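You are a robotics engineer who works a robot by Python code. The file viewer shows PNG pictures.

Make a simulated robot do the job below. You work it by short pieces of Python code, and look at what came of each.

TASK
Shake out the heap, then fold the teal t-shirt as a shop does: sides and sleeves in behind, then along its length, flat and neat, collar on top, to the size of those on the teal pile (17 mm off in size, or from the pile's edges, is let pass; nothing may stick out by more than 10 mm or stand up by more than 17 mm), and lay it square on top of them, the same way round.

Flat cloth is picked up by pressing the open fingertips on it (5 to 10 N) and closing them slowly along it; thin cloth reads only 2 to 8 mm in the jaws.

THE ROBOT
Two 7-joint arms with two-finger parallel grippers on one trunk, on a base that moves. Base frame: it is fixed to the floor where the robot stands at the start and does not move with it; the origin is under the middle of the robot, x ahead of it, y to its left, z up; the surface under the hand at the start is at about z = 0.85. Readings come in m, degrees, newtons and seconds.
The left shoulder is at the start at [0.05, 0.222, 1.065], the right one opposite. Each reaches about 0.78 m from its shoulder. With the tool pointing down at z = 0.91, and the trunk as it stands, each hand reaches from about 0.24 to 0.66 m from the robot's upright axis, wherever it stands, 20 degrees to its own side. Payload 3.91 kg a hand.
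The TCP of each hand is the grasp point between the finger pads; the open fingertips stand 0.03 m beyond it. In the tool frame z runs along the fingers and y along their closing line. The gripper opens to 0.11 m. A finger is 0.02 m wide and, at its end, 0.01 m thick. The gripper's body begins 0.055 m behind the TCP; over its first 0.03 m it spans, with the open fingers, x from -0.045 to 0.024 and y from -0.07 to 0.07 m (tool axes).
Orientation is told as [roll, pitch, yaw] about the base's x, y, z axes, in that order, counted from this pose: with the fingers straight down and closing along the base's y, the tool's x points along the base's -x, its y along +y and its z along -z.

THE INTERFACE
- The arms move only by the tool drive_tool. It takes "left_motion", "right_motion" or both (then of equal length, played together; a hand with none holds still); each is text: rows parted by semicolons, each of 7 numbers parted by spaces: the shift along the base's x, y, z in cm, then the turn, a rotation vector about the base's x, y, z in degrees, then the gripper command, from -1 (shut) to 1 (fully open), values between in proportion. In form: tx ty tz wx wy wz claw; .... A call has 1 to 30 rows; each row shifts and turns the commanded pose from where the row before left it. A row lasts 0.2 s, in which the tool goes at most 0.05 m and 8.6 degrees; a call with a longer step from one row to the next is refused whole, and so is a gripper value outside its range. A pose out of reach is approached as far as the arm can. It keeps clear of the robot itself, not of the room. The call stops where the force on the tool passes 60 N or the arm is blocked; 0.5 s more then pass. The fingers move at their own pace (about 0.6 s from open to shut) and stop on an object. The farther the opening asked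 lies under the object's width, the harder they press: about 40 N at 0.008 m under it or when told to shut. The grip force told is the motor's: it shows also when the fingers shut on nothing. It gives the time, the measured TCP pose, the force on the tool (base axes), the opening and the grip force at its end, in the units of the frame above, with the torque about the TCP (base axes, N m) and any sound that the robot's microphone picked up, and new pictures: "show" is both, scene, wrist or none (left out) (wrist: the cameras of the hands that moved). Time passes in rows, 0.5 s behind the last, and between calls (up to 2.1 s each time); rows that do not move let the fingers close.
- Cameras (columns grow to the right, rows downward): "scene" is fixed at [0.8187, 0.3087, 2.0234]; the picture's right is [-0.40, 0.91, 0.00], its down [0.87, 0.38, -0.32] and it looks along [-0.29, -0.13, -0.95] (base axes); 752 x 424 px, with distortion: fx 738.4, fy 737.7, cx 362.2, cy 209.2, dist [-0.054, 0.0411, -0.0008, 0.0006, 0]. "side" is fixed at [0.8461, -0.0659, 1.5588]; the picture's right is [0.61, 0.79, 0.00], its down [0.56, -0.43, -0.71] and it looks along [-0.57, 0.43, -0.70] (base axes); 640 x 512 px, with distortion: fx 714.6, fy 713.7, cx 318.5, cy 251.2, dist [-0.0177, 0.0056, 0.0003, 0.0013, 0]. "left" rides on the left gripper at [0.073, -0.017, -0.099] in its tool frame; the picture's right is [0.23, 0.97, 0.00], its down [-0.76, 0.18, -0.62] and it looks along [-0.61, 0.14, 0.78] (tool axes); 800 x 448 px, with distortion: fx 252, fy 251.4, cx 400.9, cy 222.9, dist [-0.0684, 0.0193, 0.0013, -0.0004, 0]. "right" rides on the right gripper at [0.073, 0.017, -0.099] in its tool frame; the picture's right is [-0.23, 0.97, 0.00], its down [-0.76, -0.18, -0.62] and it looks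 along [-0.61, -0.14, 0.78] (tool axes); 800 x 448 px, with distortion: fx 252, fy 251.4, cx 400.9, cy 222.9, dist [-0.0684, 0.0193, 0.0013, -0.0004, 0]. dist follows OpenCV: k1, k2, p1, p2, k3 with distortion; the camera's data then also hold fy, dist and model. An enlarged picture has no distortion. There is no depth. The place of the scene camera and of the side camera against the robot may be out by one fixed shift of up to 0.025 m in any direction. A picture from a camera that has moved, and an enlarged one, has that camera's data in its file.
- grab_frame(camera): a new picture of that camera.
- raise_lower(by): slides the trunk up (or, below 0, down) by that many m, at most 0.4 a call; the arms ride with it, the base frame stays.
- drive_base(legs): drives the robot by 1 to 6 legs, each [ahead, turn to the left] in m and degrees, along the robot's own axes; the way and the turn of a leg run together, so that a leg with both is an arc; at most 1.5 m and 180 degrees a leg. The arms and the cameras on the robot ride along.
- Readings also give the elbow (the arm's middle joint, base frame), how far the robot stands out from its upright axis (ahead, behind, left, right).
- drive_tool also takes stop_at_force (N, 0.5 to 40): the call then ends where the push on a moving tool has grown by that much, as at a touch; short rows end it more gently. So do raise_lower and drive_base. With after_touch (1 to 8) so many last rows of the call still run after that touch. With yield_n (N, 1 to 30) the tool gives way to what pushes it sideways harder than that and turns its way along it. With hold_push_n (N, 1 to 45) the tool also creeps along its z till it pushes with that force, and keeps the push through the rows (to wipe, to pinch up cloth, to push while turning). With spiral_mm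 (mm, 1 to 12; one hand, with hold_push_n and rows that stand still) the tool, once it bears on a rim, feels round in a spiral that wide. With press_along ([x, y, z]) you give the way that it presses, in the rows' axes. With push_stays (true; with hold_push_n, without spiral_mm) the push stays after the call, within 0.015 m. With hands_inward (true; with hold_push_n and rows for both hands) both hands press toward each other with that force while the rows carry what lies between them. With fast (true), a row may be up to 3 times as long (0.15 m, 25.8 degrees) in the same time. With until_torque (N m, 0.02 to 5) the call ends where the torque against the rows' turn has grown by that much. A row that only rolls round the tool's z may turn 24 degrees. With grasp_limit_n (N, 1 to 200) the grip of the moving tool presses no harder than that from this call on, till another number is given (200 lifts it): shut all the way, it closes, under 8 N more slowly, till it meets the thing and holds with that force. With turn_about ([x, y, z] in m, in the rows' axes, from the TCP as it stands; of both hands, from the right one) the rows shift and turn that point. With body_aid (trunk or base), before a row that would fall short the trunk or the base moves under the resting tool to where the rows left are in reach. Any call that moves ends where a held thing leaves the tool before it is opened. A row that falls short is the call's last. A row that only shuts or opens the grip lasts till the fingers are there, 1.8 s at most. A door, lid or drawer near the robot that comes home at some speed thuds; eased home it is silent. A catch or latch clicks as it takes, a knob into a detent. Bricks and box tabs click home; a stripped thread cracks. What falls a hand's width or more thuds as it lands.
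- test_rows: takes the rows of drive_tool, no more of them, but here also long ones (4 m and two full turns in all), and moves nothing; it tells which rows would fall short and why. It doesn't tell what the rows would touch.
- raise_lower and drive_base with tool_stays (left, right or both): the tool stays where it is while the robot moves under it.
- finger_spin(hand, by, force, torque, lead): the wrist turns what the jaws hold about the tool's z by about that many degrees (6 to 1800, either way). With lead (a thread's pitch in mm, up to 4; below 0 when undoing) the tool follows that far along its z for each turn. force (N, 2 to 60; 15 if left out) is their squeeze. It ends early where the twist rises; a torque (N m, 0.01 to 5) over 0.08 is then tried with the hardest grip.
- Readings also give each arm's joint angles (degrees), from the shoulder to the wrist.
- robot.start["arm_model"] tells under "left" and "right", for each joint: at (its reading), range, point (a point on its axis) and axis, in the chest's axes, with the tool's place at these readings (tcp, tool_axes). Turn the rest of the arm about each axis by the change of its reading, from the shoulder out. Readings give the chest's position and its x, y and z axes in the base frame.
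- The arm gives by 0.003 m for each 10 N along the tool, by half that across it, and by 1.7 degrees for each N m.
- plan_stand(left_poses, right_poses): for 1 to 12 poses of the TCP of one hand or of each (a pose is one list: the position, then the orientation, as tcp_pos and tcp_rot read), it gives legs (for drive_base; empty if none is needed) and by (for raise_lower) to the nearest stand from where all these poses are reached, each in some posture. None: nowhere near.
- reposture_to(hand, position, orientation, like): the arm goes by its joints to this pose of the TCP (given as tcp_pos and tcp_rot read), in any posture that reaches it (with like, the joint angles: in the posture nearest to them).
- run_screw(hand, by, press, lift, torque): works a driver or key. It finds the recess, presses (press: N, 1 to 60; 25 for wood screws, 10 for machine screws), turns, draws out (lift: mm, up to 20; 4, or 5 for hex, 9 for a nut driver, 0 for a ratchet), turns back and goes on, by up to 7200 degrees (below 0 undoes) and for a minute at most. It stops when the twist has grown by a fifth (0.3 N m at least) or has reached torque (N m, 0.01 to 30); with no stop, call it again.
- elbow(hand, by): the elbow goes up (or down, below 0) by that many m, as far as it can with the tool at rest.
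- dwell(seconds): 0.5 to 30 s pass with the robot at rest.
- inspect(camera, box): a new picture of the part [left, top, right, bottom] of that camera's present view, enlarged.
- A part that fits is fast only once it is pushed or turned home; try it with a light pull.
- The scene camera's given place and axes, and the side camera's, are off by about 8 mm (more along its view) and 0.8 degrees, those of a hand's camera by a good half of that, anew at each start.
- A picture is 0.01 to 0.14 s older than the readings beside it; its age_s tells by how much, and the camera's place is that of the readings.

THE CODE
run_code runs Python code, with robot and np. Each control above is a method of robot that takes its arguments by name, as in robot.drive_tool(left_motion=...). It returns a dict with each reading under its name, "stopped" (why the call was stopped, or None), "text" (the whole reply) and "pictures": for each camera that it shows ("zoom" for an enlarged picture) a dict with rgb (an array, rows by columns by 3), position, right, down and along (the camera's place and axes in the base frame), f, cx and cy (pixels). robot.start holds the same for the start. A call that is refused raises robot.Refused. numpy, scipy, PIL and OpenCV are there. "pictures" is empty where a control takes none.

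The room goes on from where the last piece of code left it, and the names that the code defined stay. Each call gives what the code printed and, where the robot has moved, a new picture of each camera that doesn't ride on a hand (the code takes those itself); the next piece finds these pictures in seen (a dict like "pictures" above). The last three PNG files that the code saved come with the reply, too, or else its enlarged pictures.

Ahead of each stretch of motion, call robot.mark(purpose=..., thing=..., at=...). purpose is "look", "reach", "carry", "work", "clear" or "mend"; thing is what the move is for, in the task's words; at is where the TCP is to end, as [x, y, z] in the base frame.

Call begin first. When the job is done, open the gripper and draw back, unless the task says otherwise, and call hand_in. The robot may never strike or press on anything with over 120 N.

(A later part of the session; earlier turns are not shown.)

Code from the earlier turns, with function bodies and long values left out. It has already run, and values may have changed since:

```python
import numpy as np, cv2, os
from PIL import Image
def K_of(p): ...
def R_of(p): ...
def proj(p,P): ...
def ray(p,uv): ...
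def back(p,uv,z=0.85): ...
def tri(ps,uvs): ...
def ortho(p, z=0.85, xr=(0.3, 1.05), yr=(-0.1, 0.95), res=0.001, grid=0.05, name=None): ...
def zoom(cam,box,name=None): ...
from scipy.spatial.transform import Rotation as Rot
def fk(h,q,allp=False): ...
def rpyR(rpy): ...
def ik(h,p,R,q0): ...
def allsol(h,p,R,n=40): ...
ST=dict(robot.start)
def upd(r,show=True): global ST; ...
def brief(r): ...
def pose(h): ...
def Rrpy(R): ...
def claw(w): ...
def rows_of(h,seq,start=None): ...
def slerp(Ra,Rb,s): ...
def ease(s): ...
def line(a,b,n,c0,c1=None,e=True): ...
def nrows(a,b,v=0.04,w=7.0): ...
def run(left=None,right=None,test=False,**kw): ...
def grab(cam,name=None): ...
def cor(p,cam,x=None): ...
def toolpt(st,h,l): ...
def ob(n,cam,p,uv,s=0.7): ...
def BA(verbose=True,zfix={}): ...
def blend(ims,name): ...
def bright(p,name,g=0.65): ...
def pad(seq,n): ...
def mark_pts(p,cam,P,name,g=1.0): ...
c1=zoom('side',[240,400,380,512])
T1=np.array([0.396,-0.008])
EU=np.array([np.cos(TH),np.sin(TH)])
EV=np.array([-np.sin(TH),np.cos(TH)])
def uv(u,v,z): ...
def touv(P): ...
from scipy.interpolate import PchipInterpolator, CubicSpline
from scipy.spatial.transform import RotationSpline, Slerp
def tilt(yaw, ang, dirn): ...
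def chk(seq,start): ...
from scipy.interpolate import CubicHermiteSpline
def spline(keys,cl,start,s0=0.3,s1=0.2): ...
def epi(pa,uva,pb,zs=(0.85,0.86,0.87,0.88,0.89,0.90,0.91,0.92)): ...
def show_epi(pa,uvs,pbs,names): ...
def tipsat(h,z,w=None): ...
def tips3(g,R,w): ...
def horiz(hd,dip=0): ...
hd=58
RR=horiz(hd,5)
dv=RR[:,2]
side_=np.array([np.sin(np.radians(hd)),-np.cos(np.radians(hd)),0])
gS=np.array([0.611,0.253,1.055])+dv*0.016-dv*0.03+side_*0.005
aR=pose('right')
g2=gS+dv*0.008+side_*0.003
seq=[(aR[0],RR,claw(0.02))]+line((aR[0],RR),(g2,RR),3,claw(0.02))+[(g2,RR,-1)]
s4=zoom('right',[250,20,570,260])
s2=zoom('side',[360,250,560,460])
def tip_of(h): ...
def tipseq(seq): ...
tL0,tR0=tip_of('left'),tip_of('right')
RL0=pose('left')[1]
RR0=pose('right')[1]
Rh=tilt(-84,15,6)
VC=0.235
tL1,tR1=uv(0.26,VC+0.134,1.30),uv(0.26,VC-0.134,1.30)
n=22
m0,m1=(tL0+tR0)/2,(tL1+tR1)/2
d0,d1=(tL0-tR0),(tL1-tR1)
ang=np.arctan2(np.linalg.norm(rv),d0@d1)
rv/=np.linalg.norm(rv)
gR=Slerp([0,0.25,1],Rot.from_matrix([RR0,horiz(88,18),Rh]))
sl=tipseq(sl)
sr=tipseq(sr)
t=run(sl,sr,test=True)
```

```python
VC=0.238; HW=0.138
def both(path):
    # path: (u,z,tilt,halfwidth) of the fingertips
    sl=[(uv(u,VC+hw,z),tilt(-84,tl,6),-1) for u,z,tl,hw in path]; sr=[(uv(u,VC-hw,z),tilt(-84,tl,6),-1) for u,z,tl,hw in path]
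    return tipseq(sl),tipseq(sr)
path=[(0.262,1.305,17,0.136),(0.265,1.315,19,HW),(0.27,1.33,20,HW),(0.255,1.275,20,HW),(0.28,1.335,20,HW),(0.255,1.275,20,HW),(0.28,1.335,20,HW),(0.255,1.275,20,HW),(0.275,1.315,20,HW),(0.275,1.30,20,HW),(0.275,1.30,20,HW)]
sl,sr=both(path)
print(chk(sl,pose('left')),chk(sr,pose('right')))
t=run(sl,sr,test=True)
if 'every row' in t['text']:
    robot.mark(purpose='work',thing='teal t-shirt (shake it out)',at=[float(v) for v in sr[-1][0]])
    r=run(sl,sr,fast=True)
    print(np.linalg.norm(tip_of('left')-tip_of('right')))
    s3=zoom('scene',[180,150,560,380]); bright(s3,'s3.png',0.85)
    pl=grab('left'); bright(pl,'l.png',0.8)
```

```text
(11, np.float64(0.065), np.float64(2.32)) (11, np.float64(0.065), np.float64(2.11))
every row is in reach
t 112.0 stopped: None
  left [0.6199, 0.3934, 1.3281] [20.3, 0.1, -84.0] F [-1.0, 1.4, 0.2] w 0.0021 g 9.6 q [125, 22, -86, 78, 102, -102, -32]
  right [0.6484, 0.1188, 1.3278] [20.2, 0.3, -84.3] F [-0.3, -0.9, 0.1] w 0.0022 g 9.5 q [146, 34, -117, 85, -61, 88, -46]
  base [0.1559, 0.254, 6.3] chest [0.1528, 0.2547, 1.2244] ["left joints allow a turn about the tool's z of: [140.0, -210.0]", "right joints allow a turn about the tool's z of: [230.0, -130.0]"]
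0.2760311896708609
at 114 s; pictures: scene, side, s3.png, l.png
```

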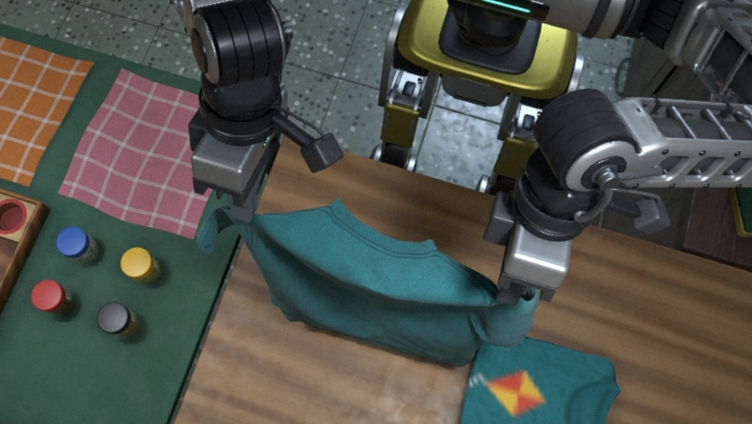

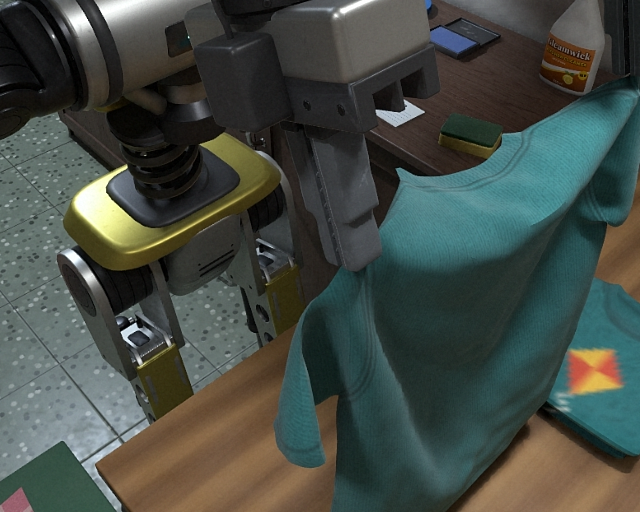

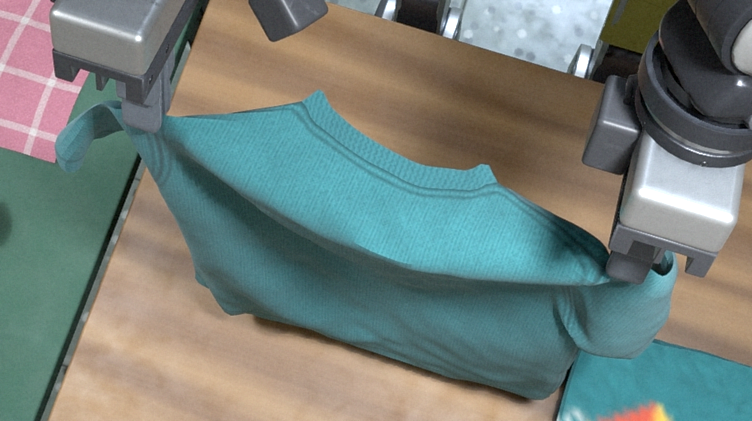

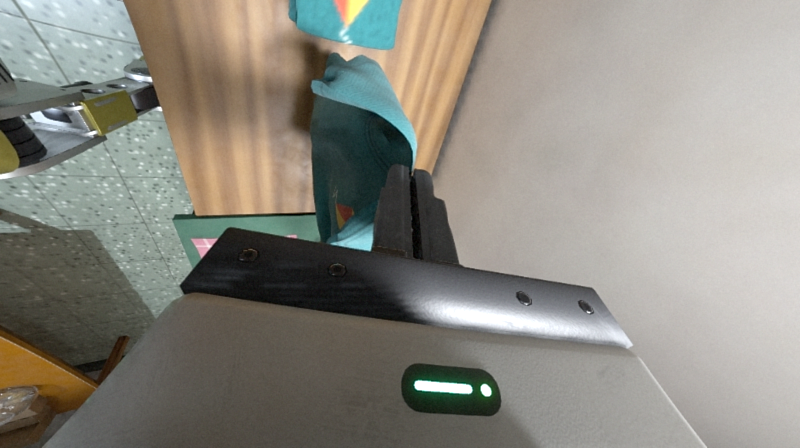

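```python
kt=[0,8,10,12,21,30]; ku=[0.275,0.465,0.468,0.445,0.265,0.085]; kz=[1.30,1.305,1.275,1.235,1.06,0.90]; ktl=[20,37,37,34,17,2]
def herm(t,v,s0=0.2,s1=0.3):
    t=np.array(t,float);v=np.array(v,float); d=PchipInterpolator(t,v).derivative()(t); d[0]=s0*(v[1]-v[0])/(t[1]-t[0]); d[-1]=s1*(v[-1]-v[-2])/(t[-1]-t[-2]); return CubicHermiteSpline(t,v,d)
fu,fz,ft=herm(kt,ku),herm(kt,kz),herm(kt,ktl)
path=[(float(fu(i)),float(fz(i)),float(ft(i)),0.139) for i in range(1,31)]
sl,sr=both(path)
print(chk(sl,pose('left')),chk(sr,pose('right')))
t=run(sl,sr,test=True)
if 'every row' in t['text']:
    robot.mark(purpose='work',thing='teal t-shirt (lay it out face down)',at=[float(v) for v in sr[-1][0]])
    r=run(sl,sr)
    print(np.linalg.norm(tip_of('left')-tip_of('right')))
    pl=grab('left'); bright(pl,'l.png',0.8); pr=grab('right'); bright(pr,'r.png',0.8)
    s3=zoom('scene',[230,150,560,424]); bright(s3,'s3.png',0.85)
```

```text
(30, np.float64(0.0319), np.float64(3.05)) (30, np.float64(0.0319), np.float64(3.05))
every row is in reach
t 121.1 stopped: None
  left [0.4395, 0.3759, 0.9302] [1.6, 0.1, -83.7] F [-1.0, 2.8, -0.1] w 0.002 g 8.9 q [88, 32, -112, 127, 73, -74, 9]
  right [0.4688, 0.0994, 0.9303] [1.8, -0.1, -83.8] F [0.1, -1.7, 0.3] w 0.0022 g 9.6 q [100, 52, -126, 134, -109, 65, -4]
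  base [0.1559, 0.2539, 6.3] chest [0.1529, 0.2547, 1.2232] ["left joints allow a turn about the tool's z of: [180.0, -170.0]", "right joints allow a turn about the tool's z of: [180.0, -170.0]"]
0.2781539870232796
at 121 s; pictures: scene, side, l.png, r.png, s3.png
```

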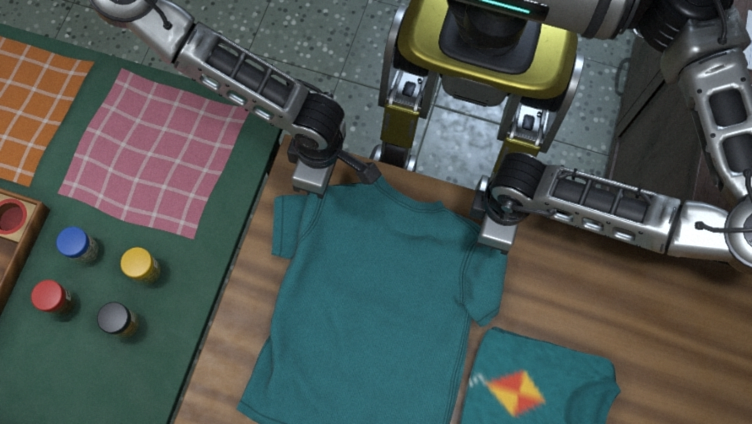

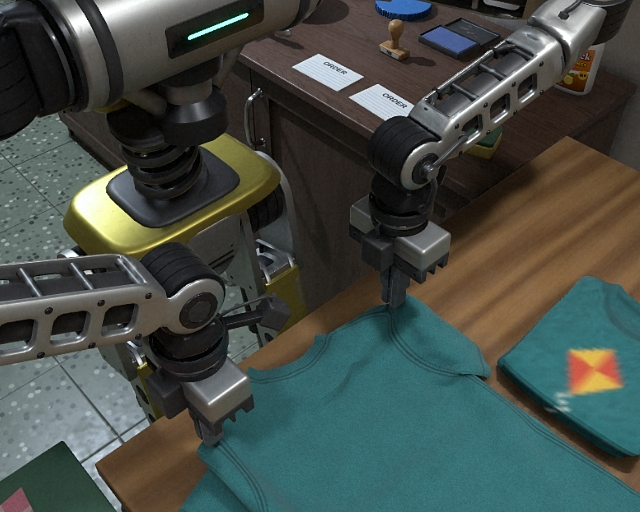

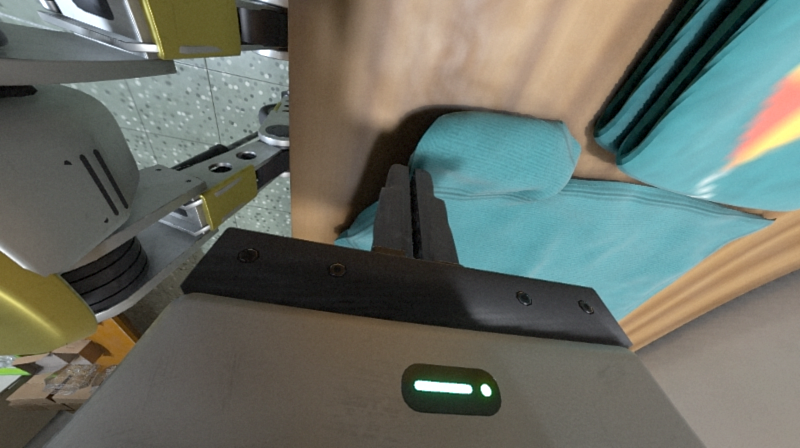

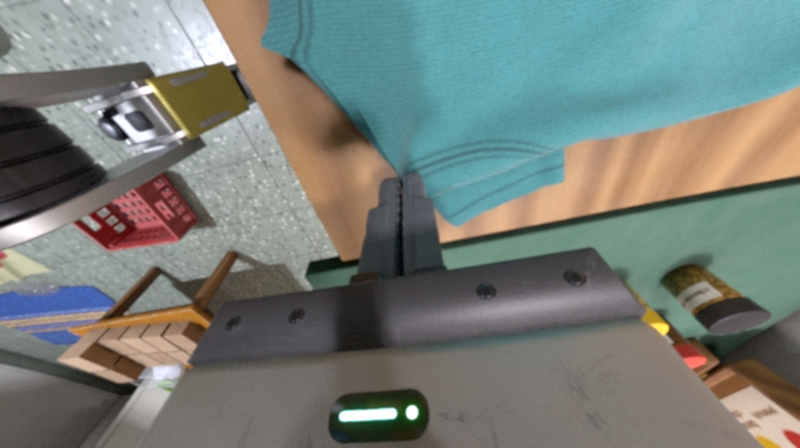

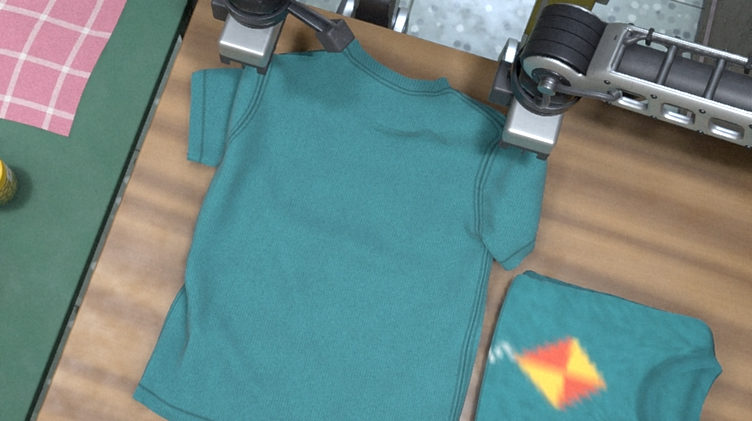

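```python
def orthoT(p,cam,z=0.852,ur=(-0.03,0.52),vr=(-0.08,0.55),res=0.0007,grid=0.02,name=None,g=0.85):
    p=cor(p,cam)
    us=np.arange(ur[1],ur[0],-res); vs=np.arange(vr[1],vr[0],-res)
    U,V=np.meshgrid(us,vs,indexing='ij')
    XY=T1+U.reshape(-1,1)*EU+V.reshape(-1,1)*EV
    q=proj(p,np.c_[XY,np.full(U.size,z)]).astype(np.float32)
    src=p['rgb'].astype(float)/255; src=((src/np.percentile(src,99.5)).clip(0,1)**g*255).astype(np.uint8)
    im=np.ascontiguousarray(cv2.remap(src,q[:,0].reshape(U.shape),q[:,1].reshape(U.shape),cv2.INTER_CUBIC))
    if grid:
        ov=im.copy(); T=[]
        for k in range(int(np.ceil(ur[0]/grid)),int(np.floor(ur[1]/grid))+1):
            x=k*grid; r=int(round((ur[1]-x)/res)); cv2.line(ov,(0,r),(im.shape[1],r),(255,255,255) if k%5 else (255,0,0),1); T.append((f'{x*100:.0f}',(2,r-2)))
        for k in range(int(np.ceil(vr[0]/grid)),int(np.floor(vr[1]/grid))+1):
            y=k*grid; c=int(round((vr[1]-y)/res)); cv2.line(ov,(c,0),(c,im.shape[0]),(255,255,255) if k%5 else (255,0,0),1); T.append((f'{y*100:.0f}',(c+2,12)))
        im=cv2.addWeighted(im,0.78,ov,0.22,0)
        for s,o in T: cv2.putText(im,s,o,0,0.38,(255,255,0),1)
    if name: Image.fromarray(im).save(name)
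    return im
orthoT(s3,'scene',name='o1.png'); 
s1=zoom('side',[370,270,560,430]); bright(s1,'s1.png',0.85)
s2=zoom('scene',[255,170,345,270]); bright(s2,'s2.png',0.85)
```

```text
at 121 s; pictures: o1.png, s1.png, s2.png
```

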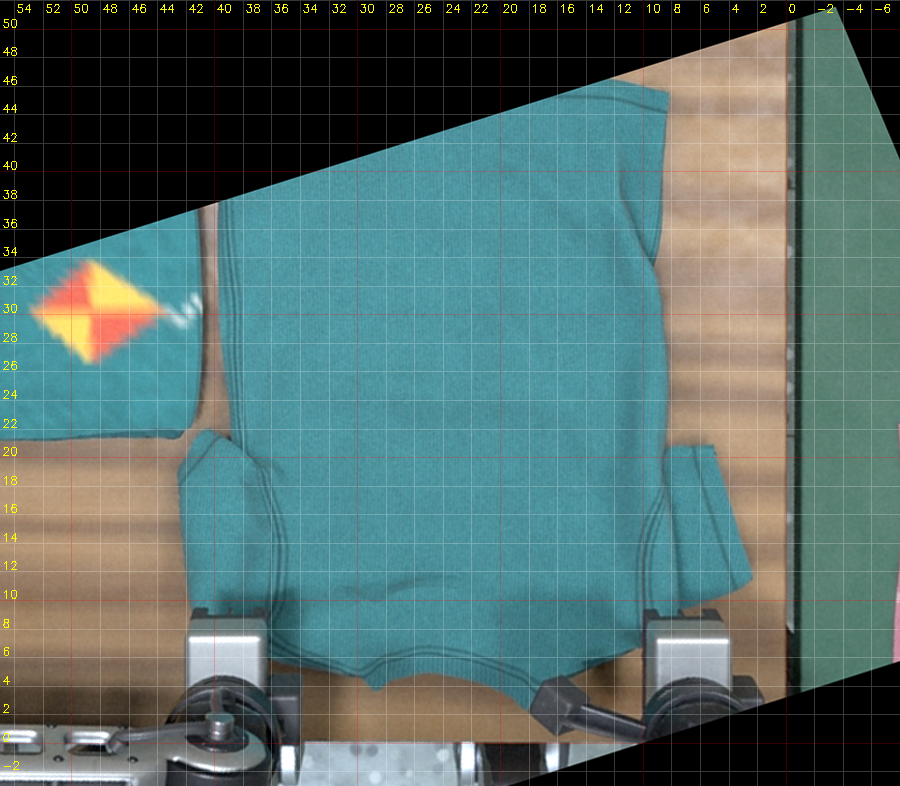

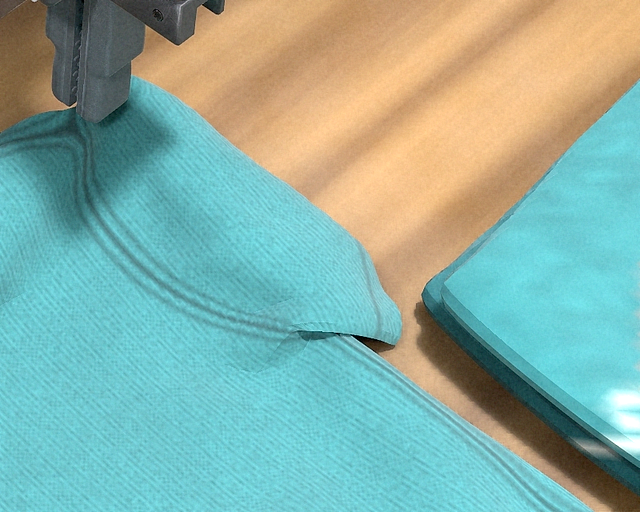

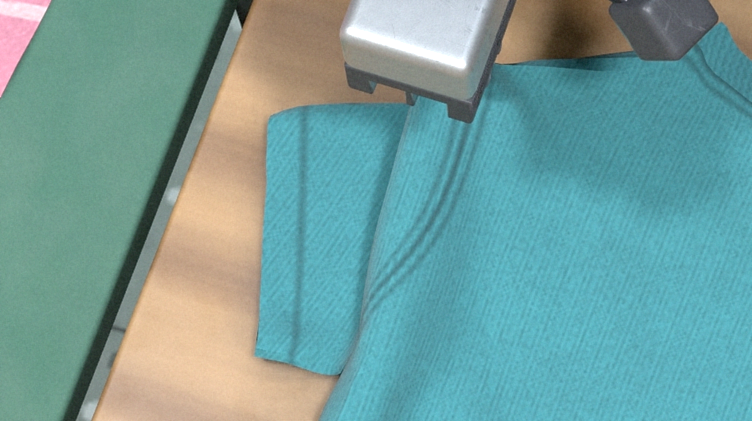

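```python
path=[(0.078,0.887,1,0.1395),(0.071,0.872,0,0.140),(0.067,0.861,0,0.140),(0.066,0.858,0,0.140)]
sl,sr=both(path)
for s in(sl,sr): s.append((s[-1][0],s[-1][1],claw(0.016)))
robot.mark(purpose='work',thing='teal t-shirt (lay it out face down)',at=[float(v) for v in sr[-1][0]])
r=run(sl,sr)
aL=pose('left'); aR=pose('right')
eL=uv(0.22,0.42,1.06); eR=uv(0.09,0.13,1.03)
robot.mark(purpose='clear',thing='shoulders of the teal t-shirt',at=[float(v) for v in eR])
sl=spline([(3,aL[0]+[-0.004,0,0.05],aL[1]),(13,eL,tilt(-10,15,0))],([0,3,13],[claw(0.016),claw(0.016),claw(0.04)]),aL)
sr=spline([(3,aR[0]+[-0.004,0,0.05],aR[1]),(13,eR,rpyR([0,0,-5]))],([0,3,13],[claw(0.016),claw(0.016),claw(0.04)]),aR)
print(chk(sl,aL),chk(sr,aR))
t=run(sl,sr,test=True)
if 'every row' in t['text']:
    r=run(sl,sr)
    s3=zoom('scene',[200,150,560,424]); orthoT(s3,'scene',name='o1.png')
    pl=grab('left'); bright(pl,'l.png',0.8); pr=grab('right'); bright(pr,'r.png',0.8)
```

```text
t 122.6 stopped: None
  left [0.4224, 0.3746, 0.8877] [0.3, -0.3, -84.2] F [0.7, 1.7, 0.8] w 0.016 g 0.0 q [82, 31, -116, 126, 66, -70, 10]
  right [0.4521, 0.0963, 0.888] [0.3, 0.1, -83.9] F [2.0, -0.9, 3.3] w 0.0163 g 0.0 q [89, 52, -125, 132, -117, 65, -3]
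  base [0.1559, 0.2539, 6.3] chest [0.1528, 0.2547, 1.224] ["left joints allow a turn about the tool's z of: [200.0, -190.0]", "right joints allow a turn about the tool's z of: [180.0, -180.0]"]
(13, np.float64(0.0274), np.float64(7.54)) (13, np.float64(0.0203), np.float64(7.89))
every row is in reach
t 125.8 stopped: None
  left [0.5714, 0.4328, 1.0607] [2.6, -14.5, -10.0] F [0.6, 1.4, 0.5] w 0.041 g 0.1 q [100, 42, -97, 115, 82, -80, 58]
  right [0.4722, 0.1305, 1.0301] [-0.1, -0.2, -5.1] F [-0.6, 0.5, 0.2] w 0.0396 g 0.0 q [109, 49, -111, 135, -86, 77, -85]
  base [0.1559, 0.2539, 6.3] chest [0.1529, 0.2545, 1.2247] ["left joints allow a turn about the tool's z of: [230.0, -110.0]", "right joints allow a turn about the tool's z of: [260.0, -80.0]"]
at 126 s; pictures: scene, side, o1.png, l.png, r.png
```

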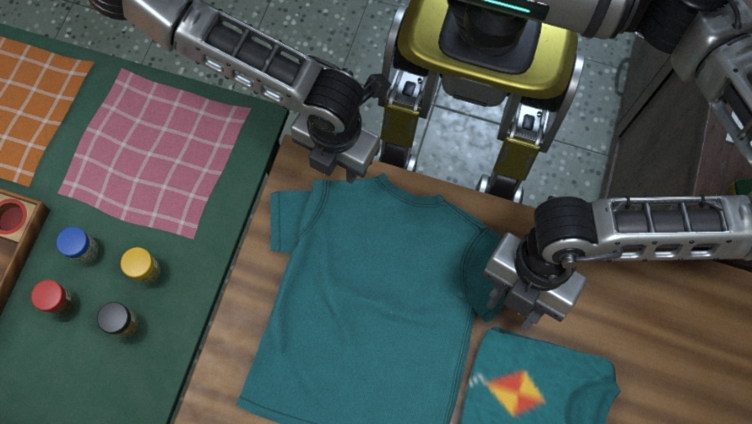

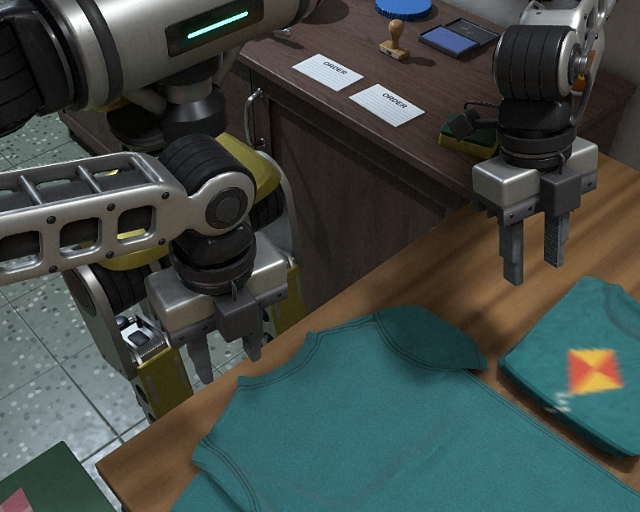

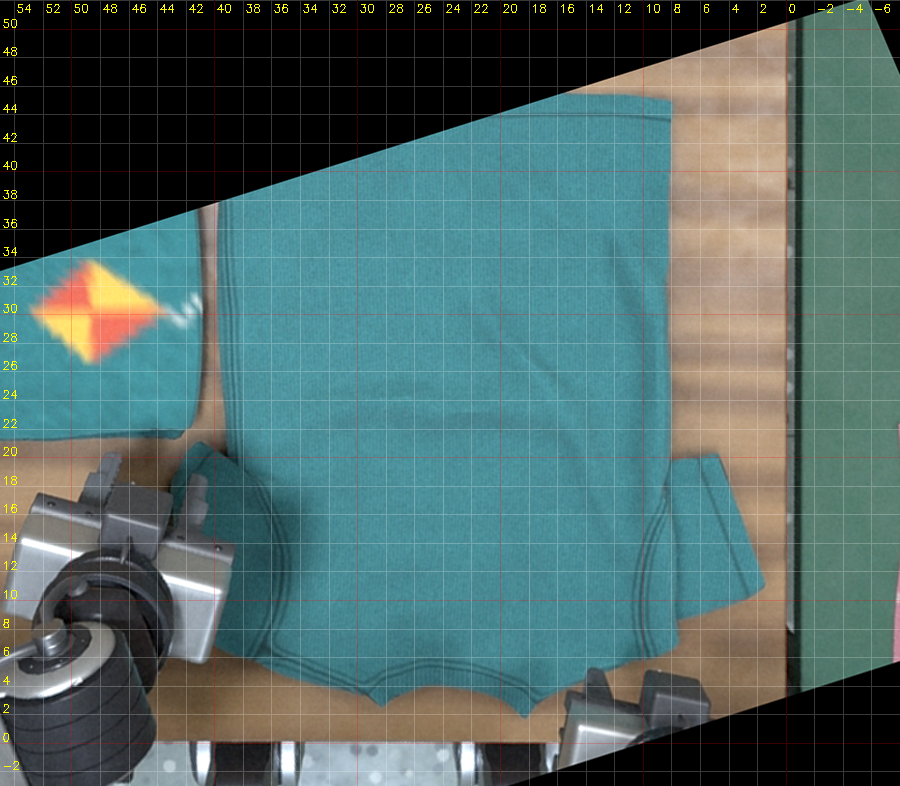

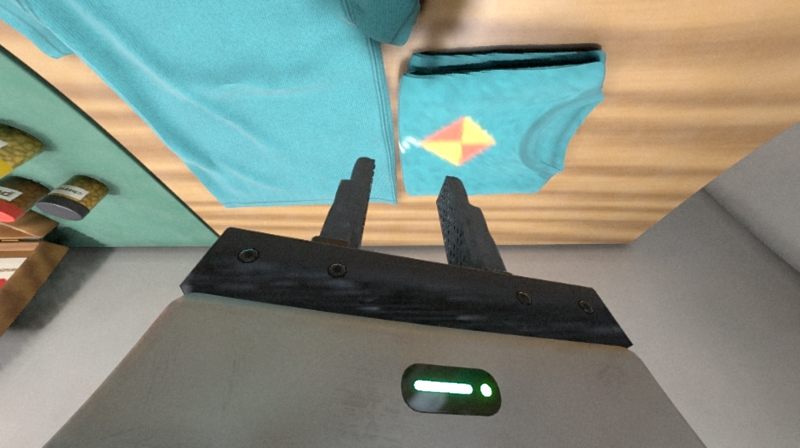

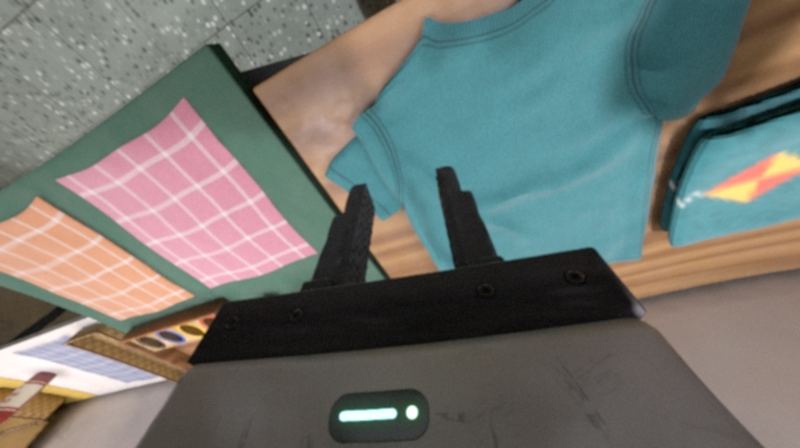

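```python
# refine the calibration with the touched table height and the fingertips at table level
ob(np.array([0.5401,0.1774,0.8799])+rpyR([0,0.1,-60])@np.array([-0.01,0.0375,0.03]),'side',c1,(460,408),1.0)
ob(np.array([0.5401,0.1774,0.8799])+rpyR([0,0.1,-60])@np.array([-0.01,-0.0375,0.03]),'side',c1,(163,288),1.0)
XP=BA(True,zfix={'T1':0.85,'T2':0.85})
l1=zoom('left',[200,20,620,255]); orthoT(l1,'left',ur=(0.15,0.52),vr=(0.04,0.68),name='o1.png')
orthoT(l1,'left',z=0.885,ur=(0.18,0.42),vr=(0.38,0.66),res=0.0004,grid=0.01,name='o2.png')
r1=zoom('right',[300,0,780,270]); orthoT(r1,'right',name='o3.png')
```

```text
scene [ 8.19  14.14  10.707] [-0.131 -0.238 -0.174]
side [16.853 -4.626  4.967] [0.025 0.33  0.673]
left [-4.123  1.901 -3.326] [0.154 0.06  0.431]
right [-1.903 -1.911 -3.603] [ 0.257  0.247 -0.009]
G1 [ 0.346 -0.025  0.848]
T1 [ 0.396 -0.008  0.849]
T2 [0.302 0.89  0.849]
kb [0.656 0.452 0.886]
kc [0.649 0.503 0.884]
kf [0.685 0.508 0.885]
kn [0.614 0.498 0.888]
kt [0.647 0.545 0.884]
p1 [ 0.626 -0.063  0.854]
p2 [ 0.647 -0.31   0.853]
p3 [ 0.377 -0.083  0.851]
p4 [ 0.398 -0.325  0.857]
p5 [ 0.412 -0.109  0.85 ]
[('kf', 'side', array([0.1, 2. ])), ('p1', 'right', array([-1.3,  3.1])), ('tip', 'side', array([-0.3,  1.5]))]
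at 126 s; pictures: o1.png, o2.png, o3.png
```

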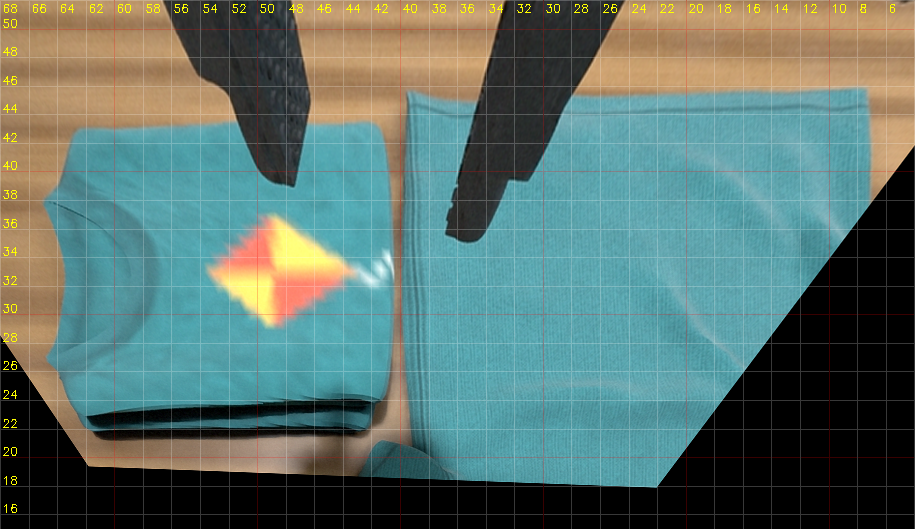

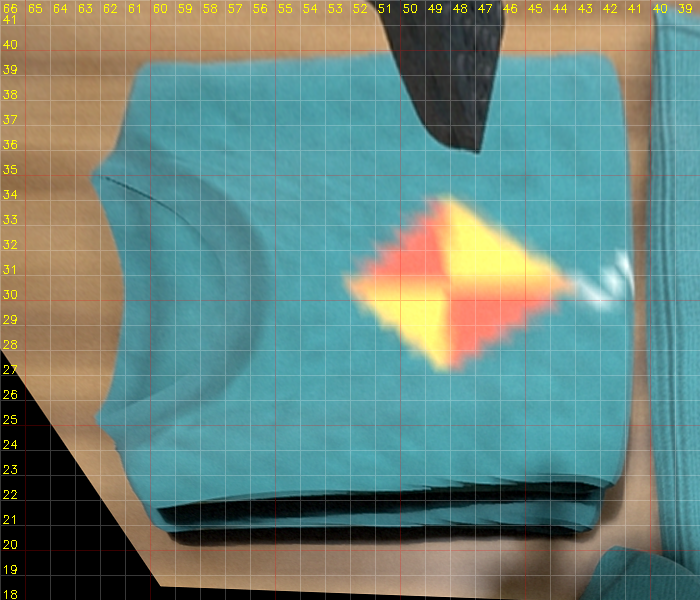

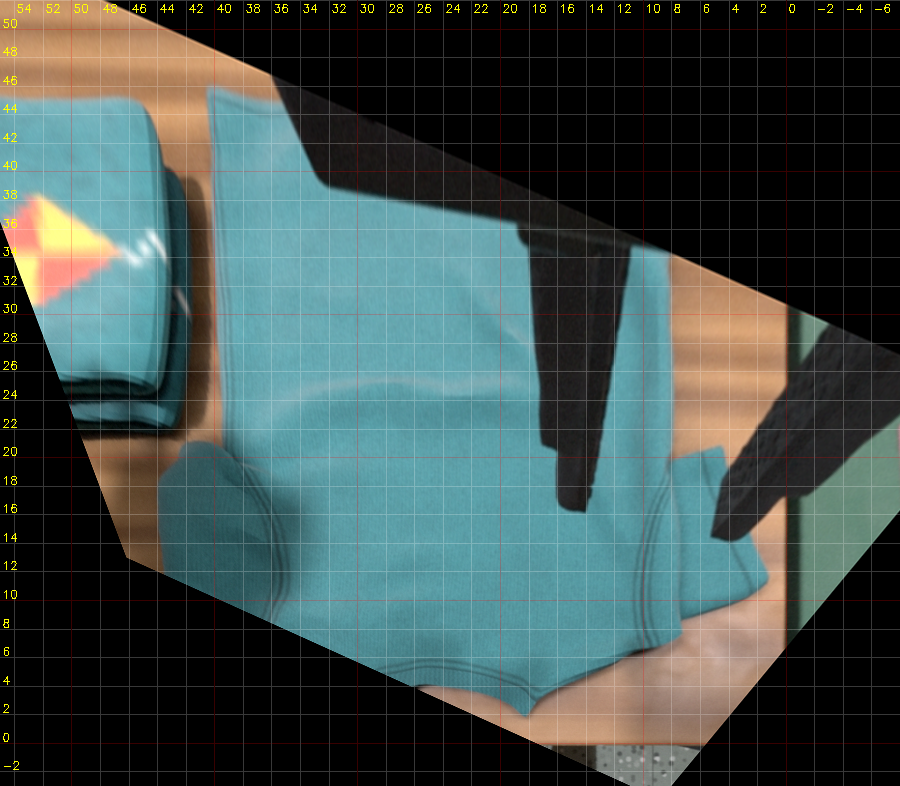

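```python
def tT(yaw,fw=0,side=0):
    # tool orientation in the table frame: yaw, fingers tipped fw toward +u, then side toward +v
    R=tilt(yaw+6,fw,6)
    if side:
        ax=np.r_[EU,0]; R=Rot.from_rotvec(ax*np.radians(side)).as_matrix()@R
    return R
def emu(seq,turn,dz=0,fwd=0):
    c=np.array(ST['chest position']); c[2]=0; hd0=np.radians(ST['robot x, y, heading'][2])
    Rz=Rot.from_euler('z',-turn,degrees=True).as_matrix(); f=np.array([np.cos(hd0),np.sin(hd0),0])*fwd
    return [(c+Rz@(p-c)-f-[0,0,dz],Rz@R,cc) for p,R,cc in seq]
def rightfold(fw):
    L=[];Rr=[]
    L.append((uv(0.438,0.088,0.92),tT(0,fw),0)); Rr.append((uv(0.125,0.03,0.92),tT(20),0))
    L.append((uv(0.438,0.088,0.85),tT(0,fw),0)); Rr.append((uv(0.125,0.03,0.85),tT(20),0))
    for s in np.linspace(0,1,7)[1:]:
        L.append((uv(0.438,0.088+0.12*s,0.856+0.05*np.sin(np.pi*s)),tT(0,fw,-35*s),0))
        Rr.append((uv(0.125,0.03+0.265*s,0.856+0.11*np.sin(np.pi*s)),tT(20-40*s,0,0),0))
    return tipseq(L),tipseq(Rr)
print(tT(0,0,30)[:,2],tT(0,30,0)[:,2])
for turn,dz,fwd,fw in((-25,0,0,30),(-30,0,0,25),(-30,-0.08,0,20),(-35,-0.08,0,12),(-30,-0.08,0.03,12),(-35,0,0.03,15),(-40,-0.08,0.02,0)):
    L,Rr=rightfold(fw)
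    print(turn,dz,fwd,fw,end=' ')
    run(emu(L,turn,dz,fwd),emu(Rr,turn,dz,fwd),test=True)
```

```text
[-0.052  0.497 -0.866] [ 0.497  0.052 -0.866]
-25 0 0 30 every row is in reach
-30 0 0 25 every row is in reach
-30 -0.08 0 20 every row is in reach
-35 -0.08 0 12 every row is in reach
-30 -0.08 0.03 12 every row is in reach
-35 0 0.03 15 right hand would fall short: row 8 (row 8: the arm would meet the robot's body; short by 0.006 m and 1.0 degrees; no clear posture reaches the last pose from here; it does with the tool turned by [6.0, 14.0, 0.0] degrees about the base axes; with body_aid the robot looks for a place from which the rows are in reach)
-40 -0.08 0.02 0 right hand would fall short: row 8 (row 8: joint 2 at its end (1 is at the shoulder); short by 0.048 m and 4.0 degrees; no clear posture reaches the last pose from here; it does with the tool turned by [13.0, 7.0, 0.0] degrees about the base axes; with body_aid the robot looks for a place from which the rows are in reach)
at 126 s; pictures: scene, side
```

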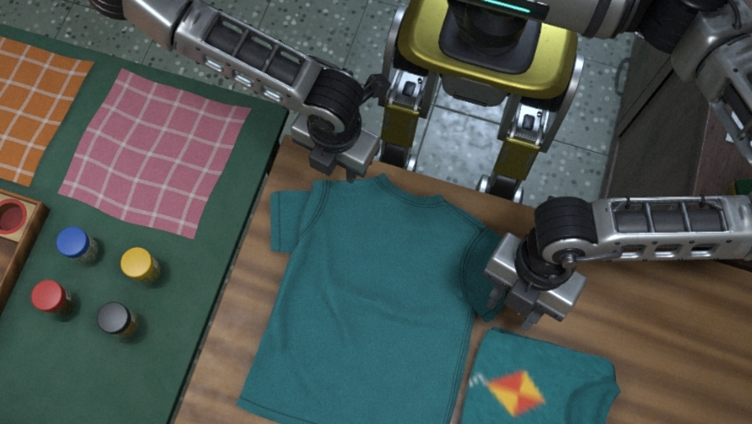

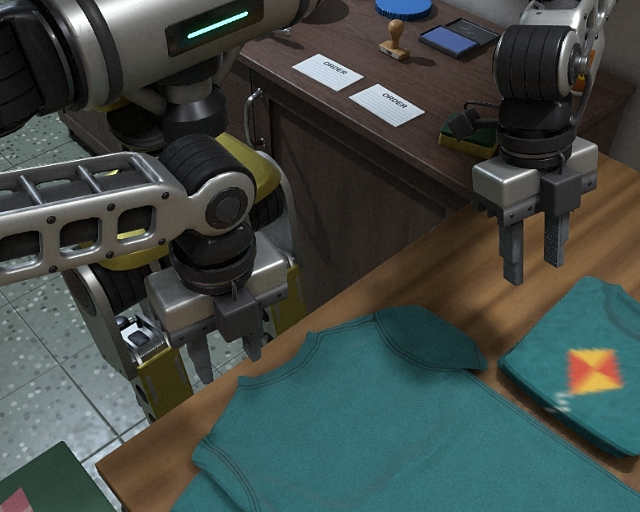

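```python
robot.mark(purpose='reach',thing='right hem corner and right sleeve of the teal t-shirt',at=[float(v) for v in uv(0.43,0.092,0.88)])
r=upd(robot.drive_base(legs=[[0,-33]],tool_stays='right'))
r=upd(robot.raise_lower(by=-0.08))
aL=pose('left'); aR=pose('right')
RLp=tT(0,15); RRp=tT(20)
W=0.024
pL=tipseq([(uv(0.437,0.093,0.885),RLp,0)])[0]; pR=tipseq([(uv(0.122,0.034,0.885),RRp,0)])[0]
n=max(nrows(aL,pL[:2]),nrows(aR,pR[:2]))+1
sl=line(aL,pL[:2],n,claw(0.04),claw(W)); sr=line(aR,pR[:2],n,claw(0.04),claw(W+0.004))
t=run(sl,sr,test=True)
if 'every row' in t['text']:
    r=run(sl,sr)
    l1=zoom('left',[250,40,570,220]); r1=zoom('right',[250,40,570,220])
    orthoT(l1,'left',ur=(0.38,0.50),vr=(0.02,0.18),res=0.00025,grid=0.01,name='o1.png')
    orthoT(r1,'right',ur=(0.05,0.19),vr=(-0.03,0.13),res=0.00025,grid=0.01,name='o2.png')
```

```text
t 131.2 stopped: None
  left [0.601, 0.1773, 1.06] [2.4, -14.7, -43.1] F [1.4, 2.6, -0.9] w 0.041 g 0.0 q [99, 42, -97, 115, 82, -81, 58]
  right [0.4721, 0.1309, 1.0302] [-0.2, -0.2, -5.0] F [0.7, -1.6, -0.6] w 0.0396 g 0.1 q [103, 9, -103, 106, -81, 76, -107]
  base [0.1514, 0.2535, -26.6] chest [0.1528, 0.2547, 1.224] []
t 132.7 stopped: None
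  left [0.601, 0.1772, 0.9802] [2.5, -14.7, -43.2] F [0.0, -0.1, 0.2] w 0.041 g 0.0 q [98, 42, -96, 115, 82, -81, 58]
  right [0.4722, 0.1304, 0.9509] [-0.2, -0.2, -5.0] F [-0.9, 1.0, 1.7] w 0.0396 g 0.1 q [102, 9, -103, 106, -81, 76, -107]
  base [0.1514, 0.2535, -26.6] chest [0.1528, 0.2547, 1.1461] []
every row is in reach
t 135.1 stopped: None
  left [0.8131, 0.1297, 0.9143] [0.2, -14.9, 5.8] F [1.1, 2.5, -0.5] w 0.0241 g 0.0 q [87, 14, -96, 42, 80, -77, 63]
  right [0.5133, 0.0394, 0.9138] [0.2, 0.0, 25.9] F [0.3, 0.0, -0.3] w 0.0277 g 0.1 q [97, 19, -106, 97, -85, 76, -156]
  base [0.1514, 0.2535, -26.6] chest [0.1528, 0.2549, 1.1437] ["left joints allow a turn about the tool's z of: [230.0, -110.0]", "right joints allow a turn about the tool's z of: [350.0, -10.0]"]
at 135 s; pictures: scene, side, o1.png, o2.png
```

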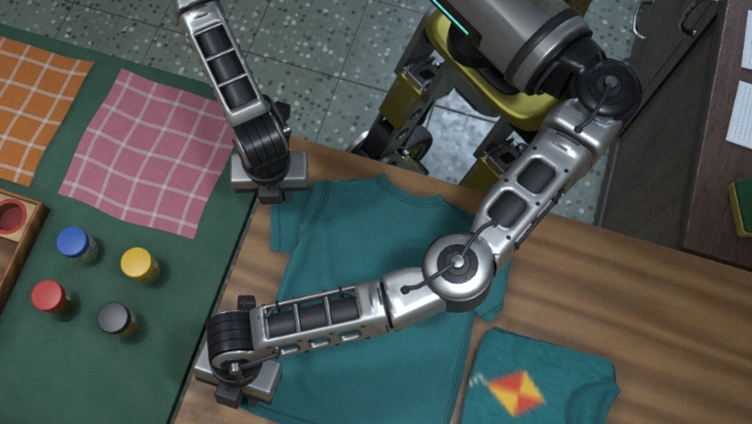

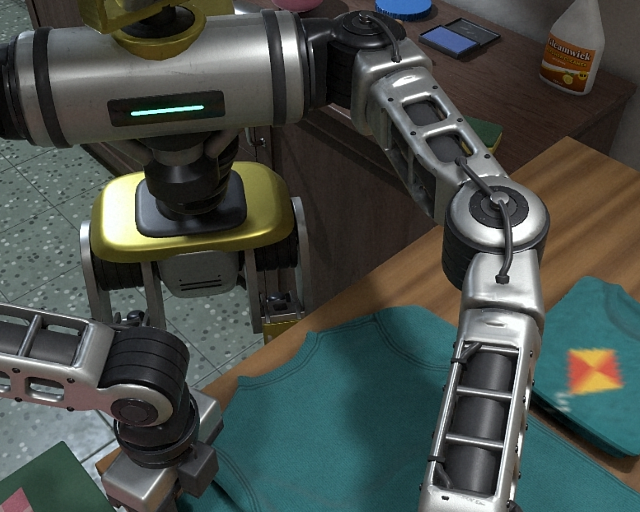

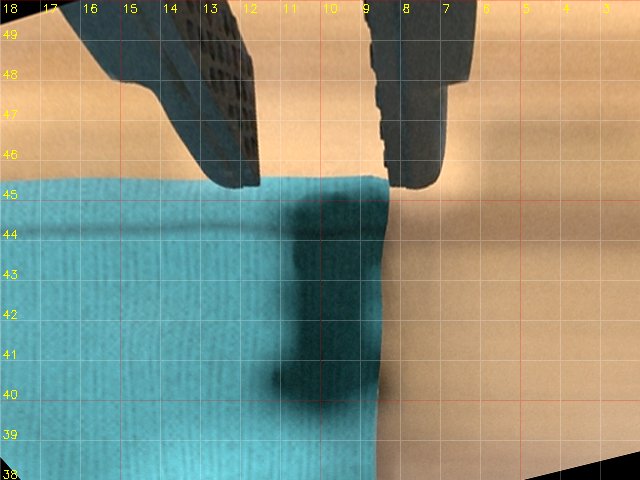

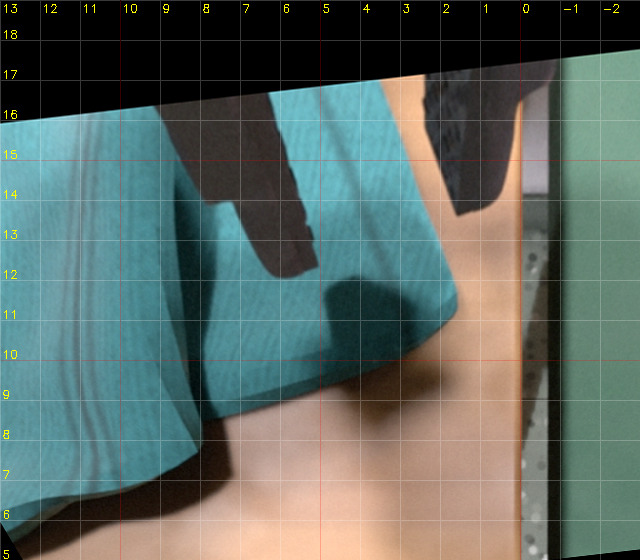

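```python
aL=pose('left'); aR=pose('right')
WL,WR=0.024,0.028
cL=uv(0.444,0.097,0.859); cR=uv(0.122,0.038,0.857)
gL=tipseq([(cL,RLp,0)])[0]; gR=tipseq([(cR,RRp,0)])[0]
r=run(line(aL,gL[:2],4,claw(WL)),line(aR,gR[:2],4,claw(WR)))
def pinch_rows(h,w,inward,keep=1.0,still=3):
    p,R=pose(h); seq=[(p,R,claw(w))]*still
    for ww in (w*0.8,w*0.62 if w*0.62>0.0125 else 0.0125,None):
        cur=0.005 if ww is None else ww
        seq.append((p+inward*keep*(w-cur)/2,R,-1 if ww is None else claw(ww)))
    return seq+[seq[-1]]
sl=pinch_rows('left',WL,RLp[:,1]); sr=pinch_rows('right',WR,RRp[:,1])
r=run(sl,sr,hold_push_n=7)
print(touv(tip_of('left')),touv(tip_of('right')))
l1=zoom('left',[310,90,510,215]); r1=zoom('right',[300,90,500,215]); bright(l1,'l.png',0.8); bright(r1,'r.png',0.8)
```

```text
t 136.4 stopped: None
  left [0.8196, 0.1338, 0.8874] [-0.3, -15.1, 6.4] F [0.3, 1.3, 1.6] w 0.0241 g 0.0 q [84, 13, -96, 39, 79, -74, 62]
  right [0.5141, 0.042, 0.8873] [-0.3, 0.0, 26.1] F [-0.4, 0.3, 3.0] w 0.0277 g 0.0 q [94, 18, -108, 96, -88, 74, -155]
  base [0.1514, 0.2535, -26.6] chest [0.1528, 0.2547, 1.1437] ["left joints allow a turn about the tool's z of: [230.0, -110.0]", "right joints allow a turn about the tool's z of: [330.0, -10.0]"]
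t 138.2 stopped: None
  left [0.8204, 0.1417, 0.8839] [-0.3, -15.5, 6.2] F [0.8, -0.5, 6.3] w 0.0021 g 40.4 q [84, 15, -96, 41, 78, -73, 62]
  right [0.5089, 0.0517, 0.8825] [-0.5, -0.2, 26.0] F [-0.3, -2.4, 8.0] w 0.0016 g 23.4 q [94, 17, -108, 97, -89, 73, -152]
  base [0.1514, 0.2534, -26.6] chest [0.1519, 0.2547, 1.1437] ["left joints allow a turn about the tool's z of: [230.0, -110.0]", "right joints allow a turn about the tool's z of: [340.0, -20.0]"]
[0.446 0.104 0.855] [0.119 0.047 0.853]
at 138 s; pictures: scene, side, l.png, r.png
```

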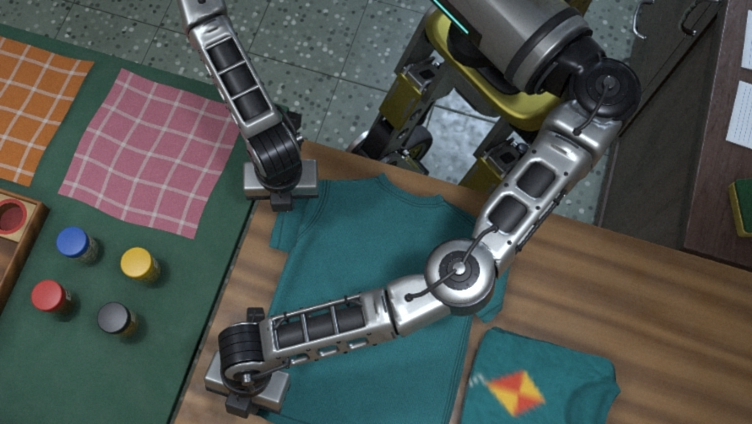

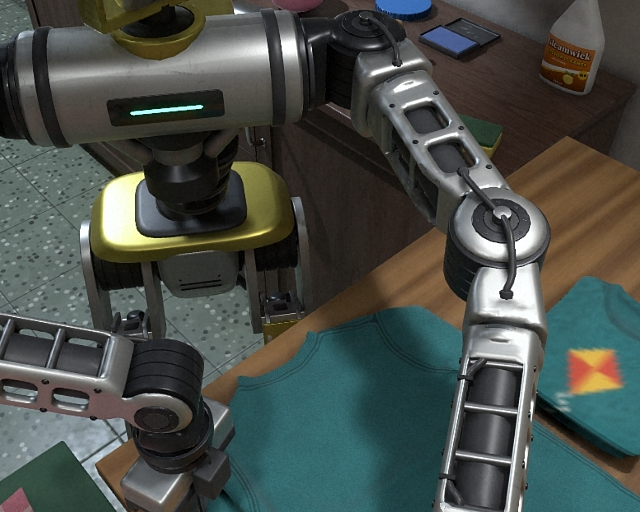

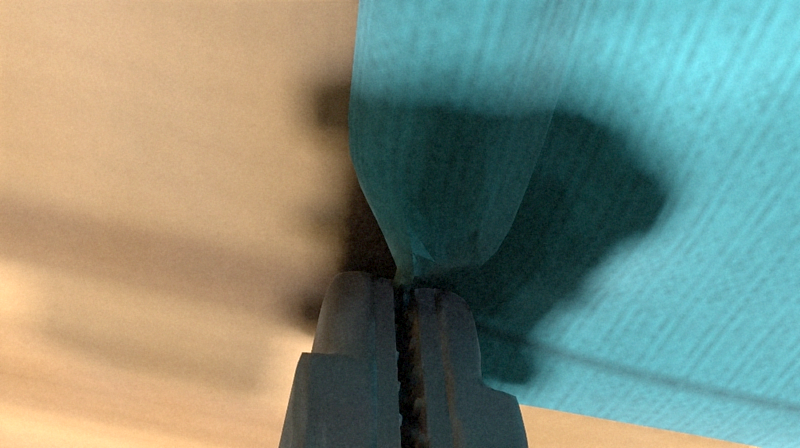

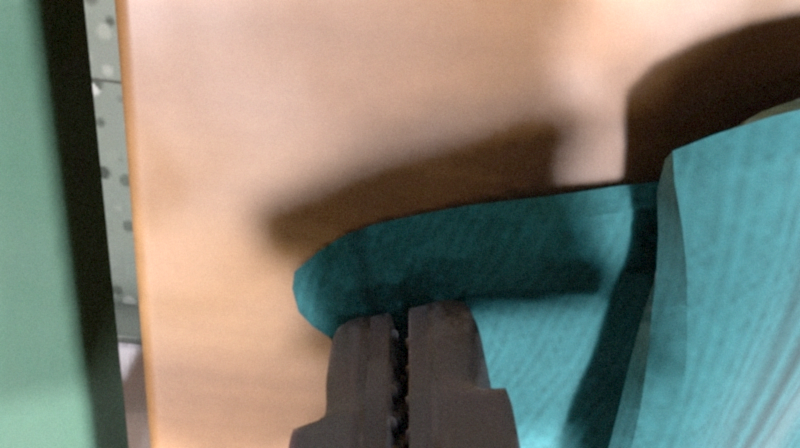

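```python
robot.mark(purpose='work',thing='right side and sleeve of the teal t-shirt (fold in)',at=[float(v) for v in uv(0.44,0.19,0.89)])
aL=pose('left'); aR=pose('right')
sl=line(aL,(aL[0]+np.r_[EV*0.004,0.018],aL[1]),3,-1); sr=line(aR,(aR[0]+np.r_[EV*0.0,0.03],aR[1]),3,-1)
r=run(sl,sr)
l1=zoom('left',[290,70,530,215]); r1=zoom('right',[280,70,520,215]); bright(l1,'l.png',0.8); bright(r1,'r.png',0.8)
s3=zoom('scene',[230,170,350,270]); bright(s3,'s3.png',0.85)
```

```text
t 139.2 stopped: None
  left [0.8209, 0.1476, 0.8974] [0.0, -15.3, 6.2] F [1.7, 1.3, -1.9] w 0.0021 g 40.1 q [85, 17, -95, 44, 78, -75, 62]
  right [0.5084, 0.0519, 0.9097] [-0.3, -0.1, 26.1] F [0.6, 0.6, -2.8] w 0.0016 g 23.8 q [96, 18, -106, 99, -86, 76, -153]
  base [0.1514, 0.2535, -26.6] chest [0.1528, 0.2547, 1.1436] ["left joints allow a turn about the tool's z of: [230.0, -110.0]", "right joints allow a turn about the tool's z of: [330.0, -10.0]"]
at 139 s; pictures: scene, side, l.png, r.png, s3.png
```

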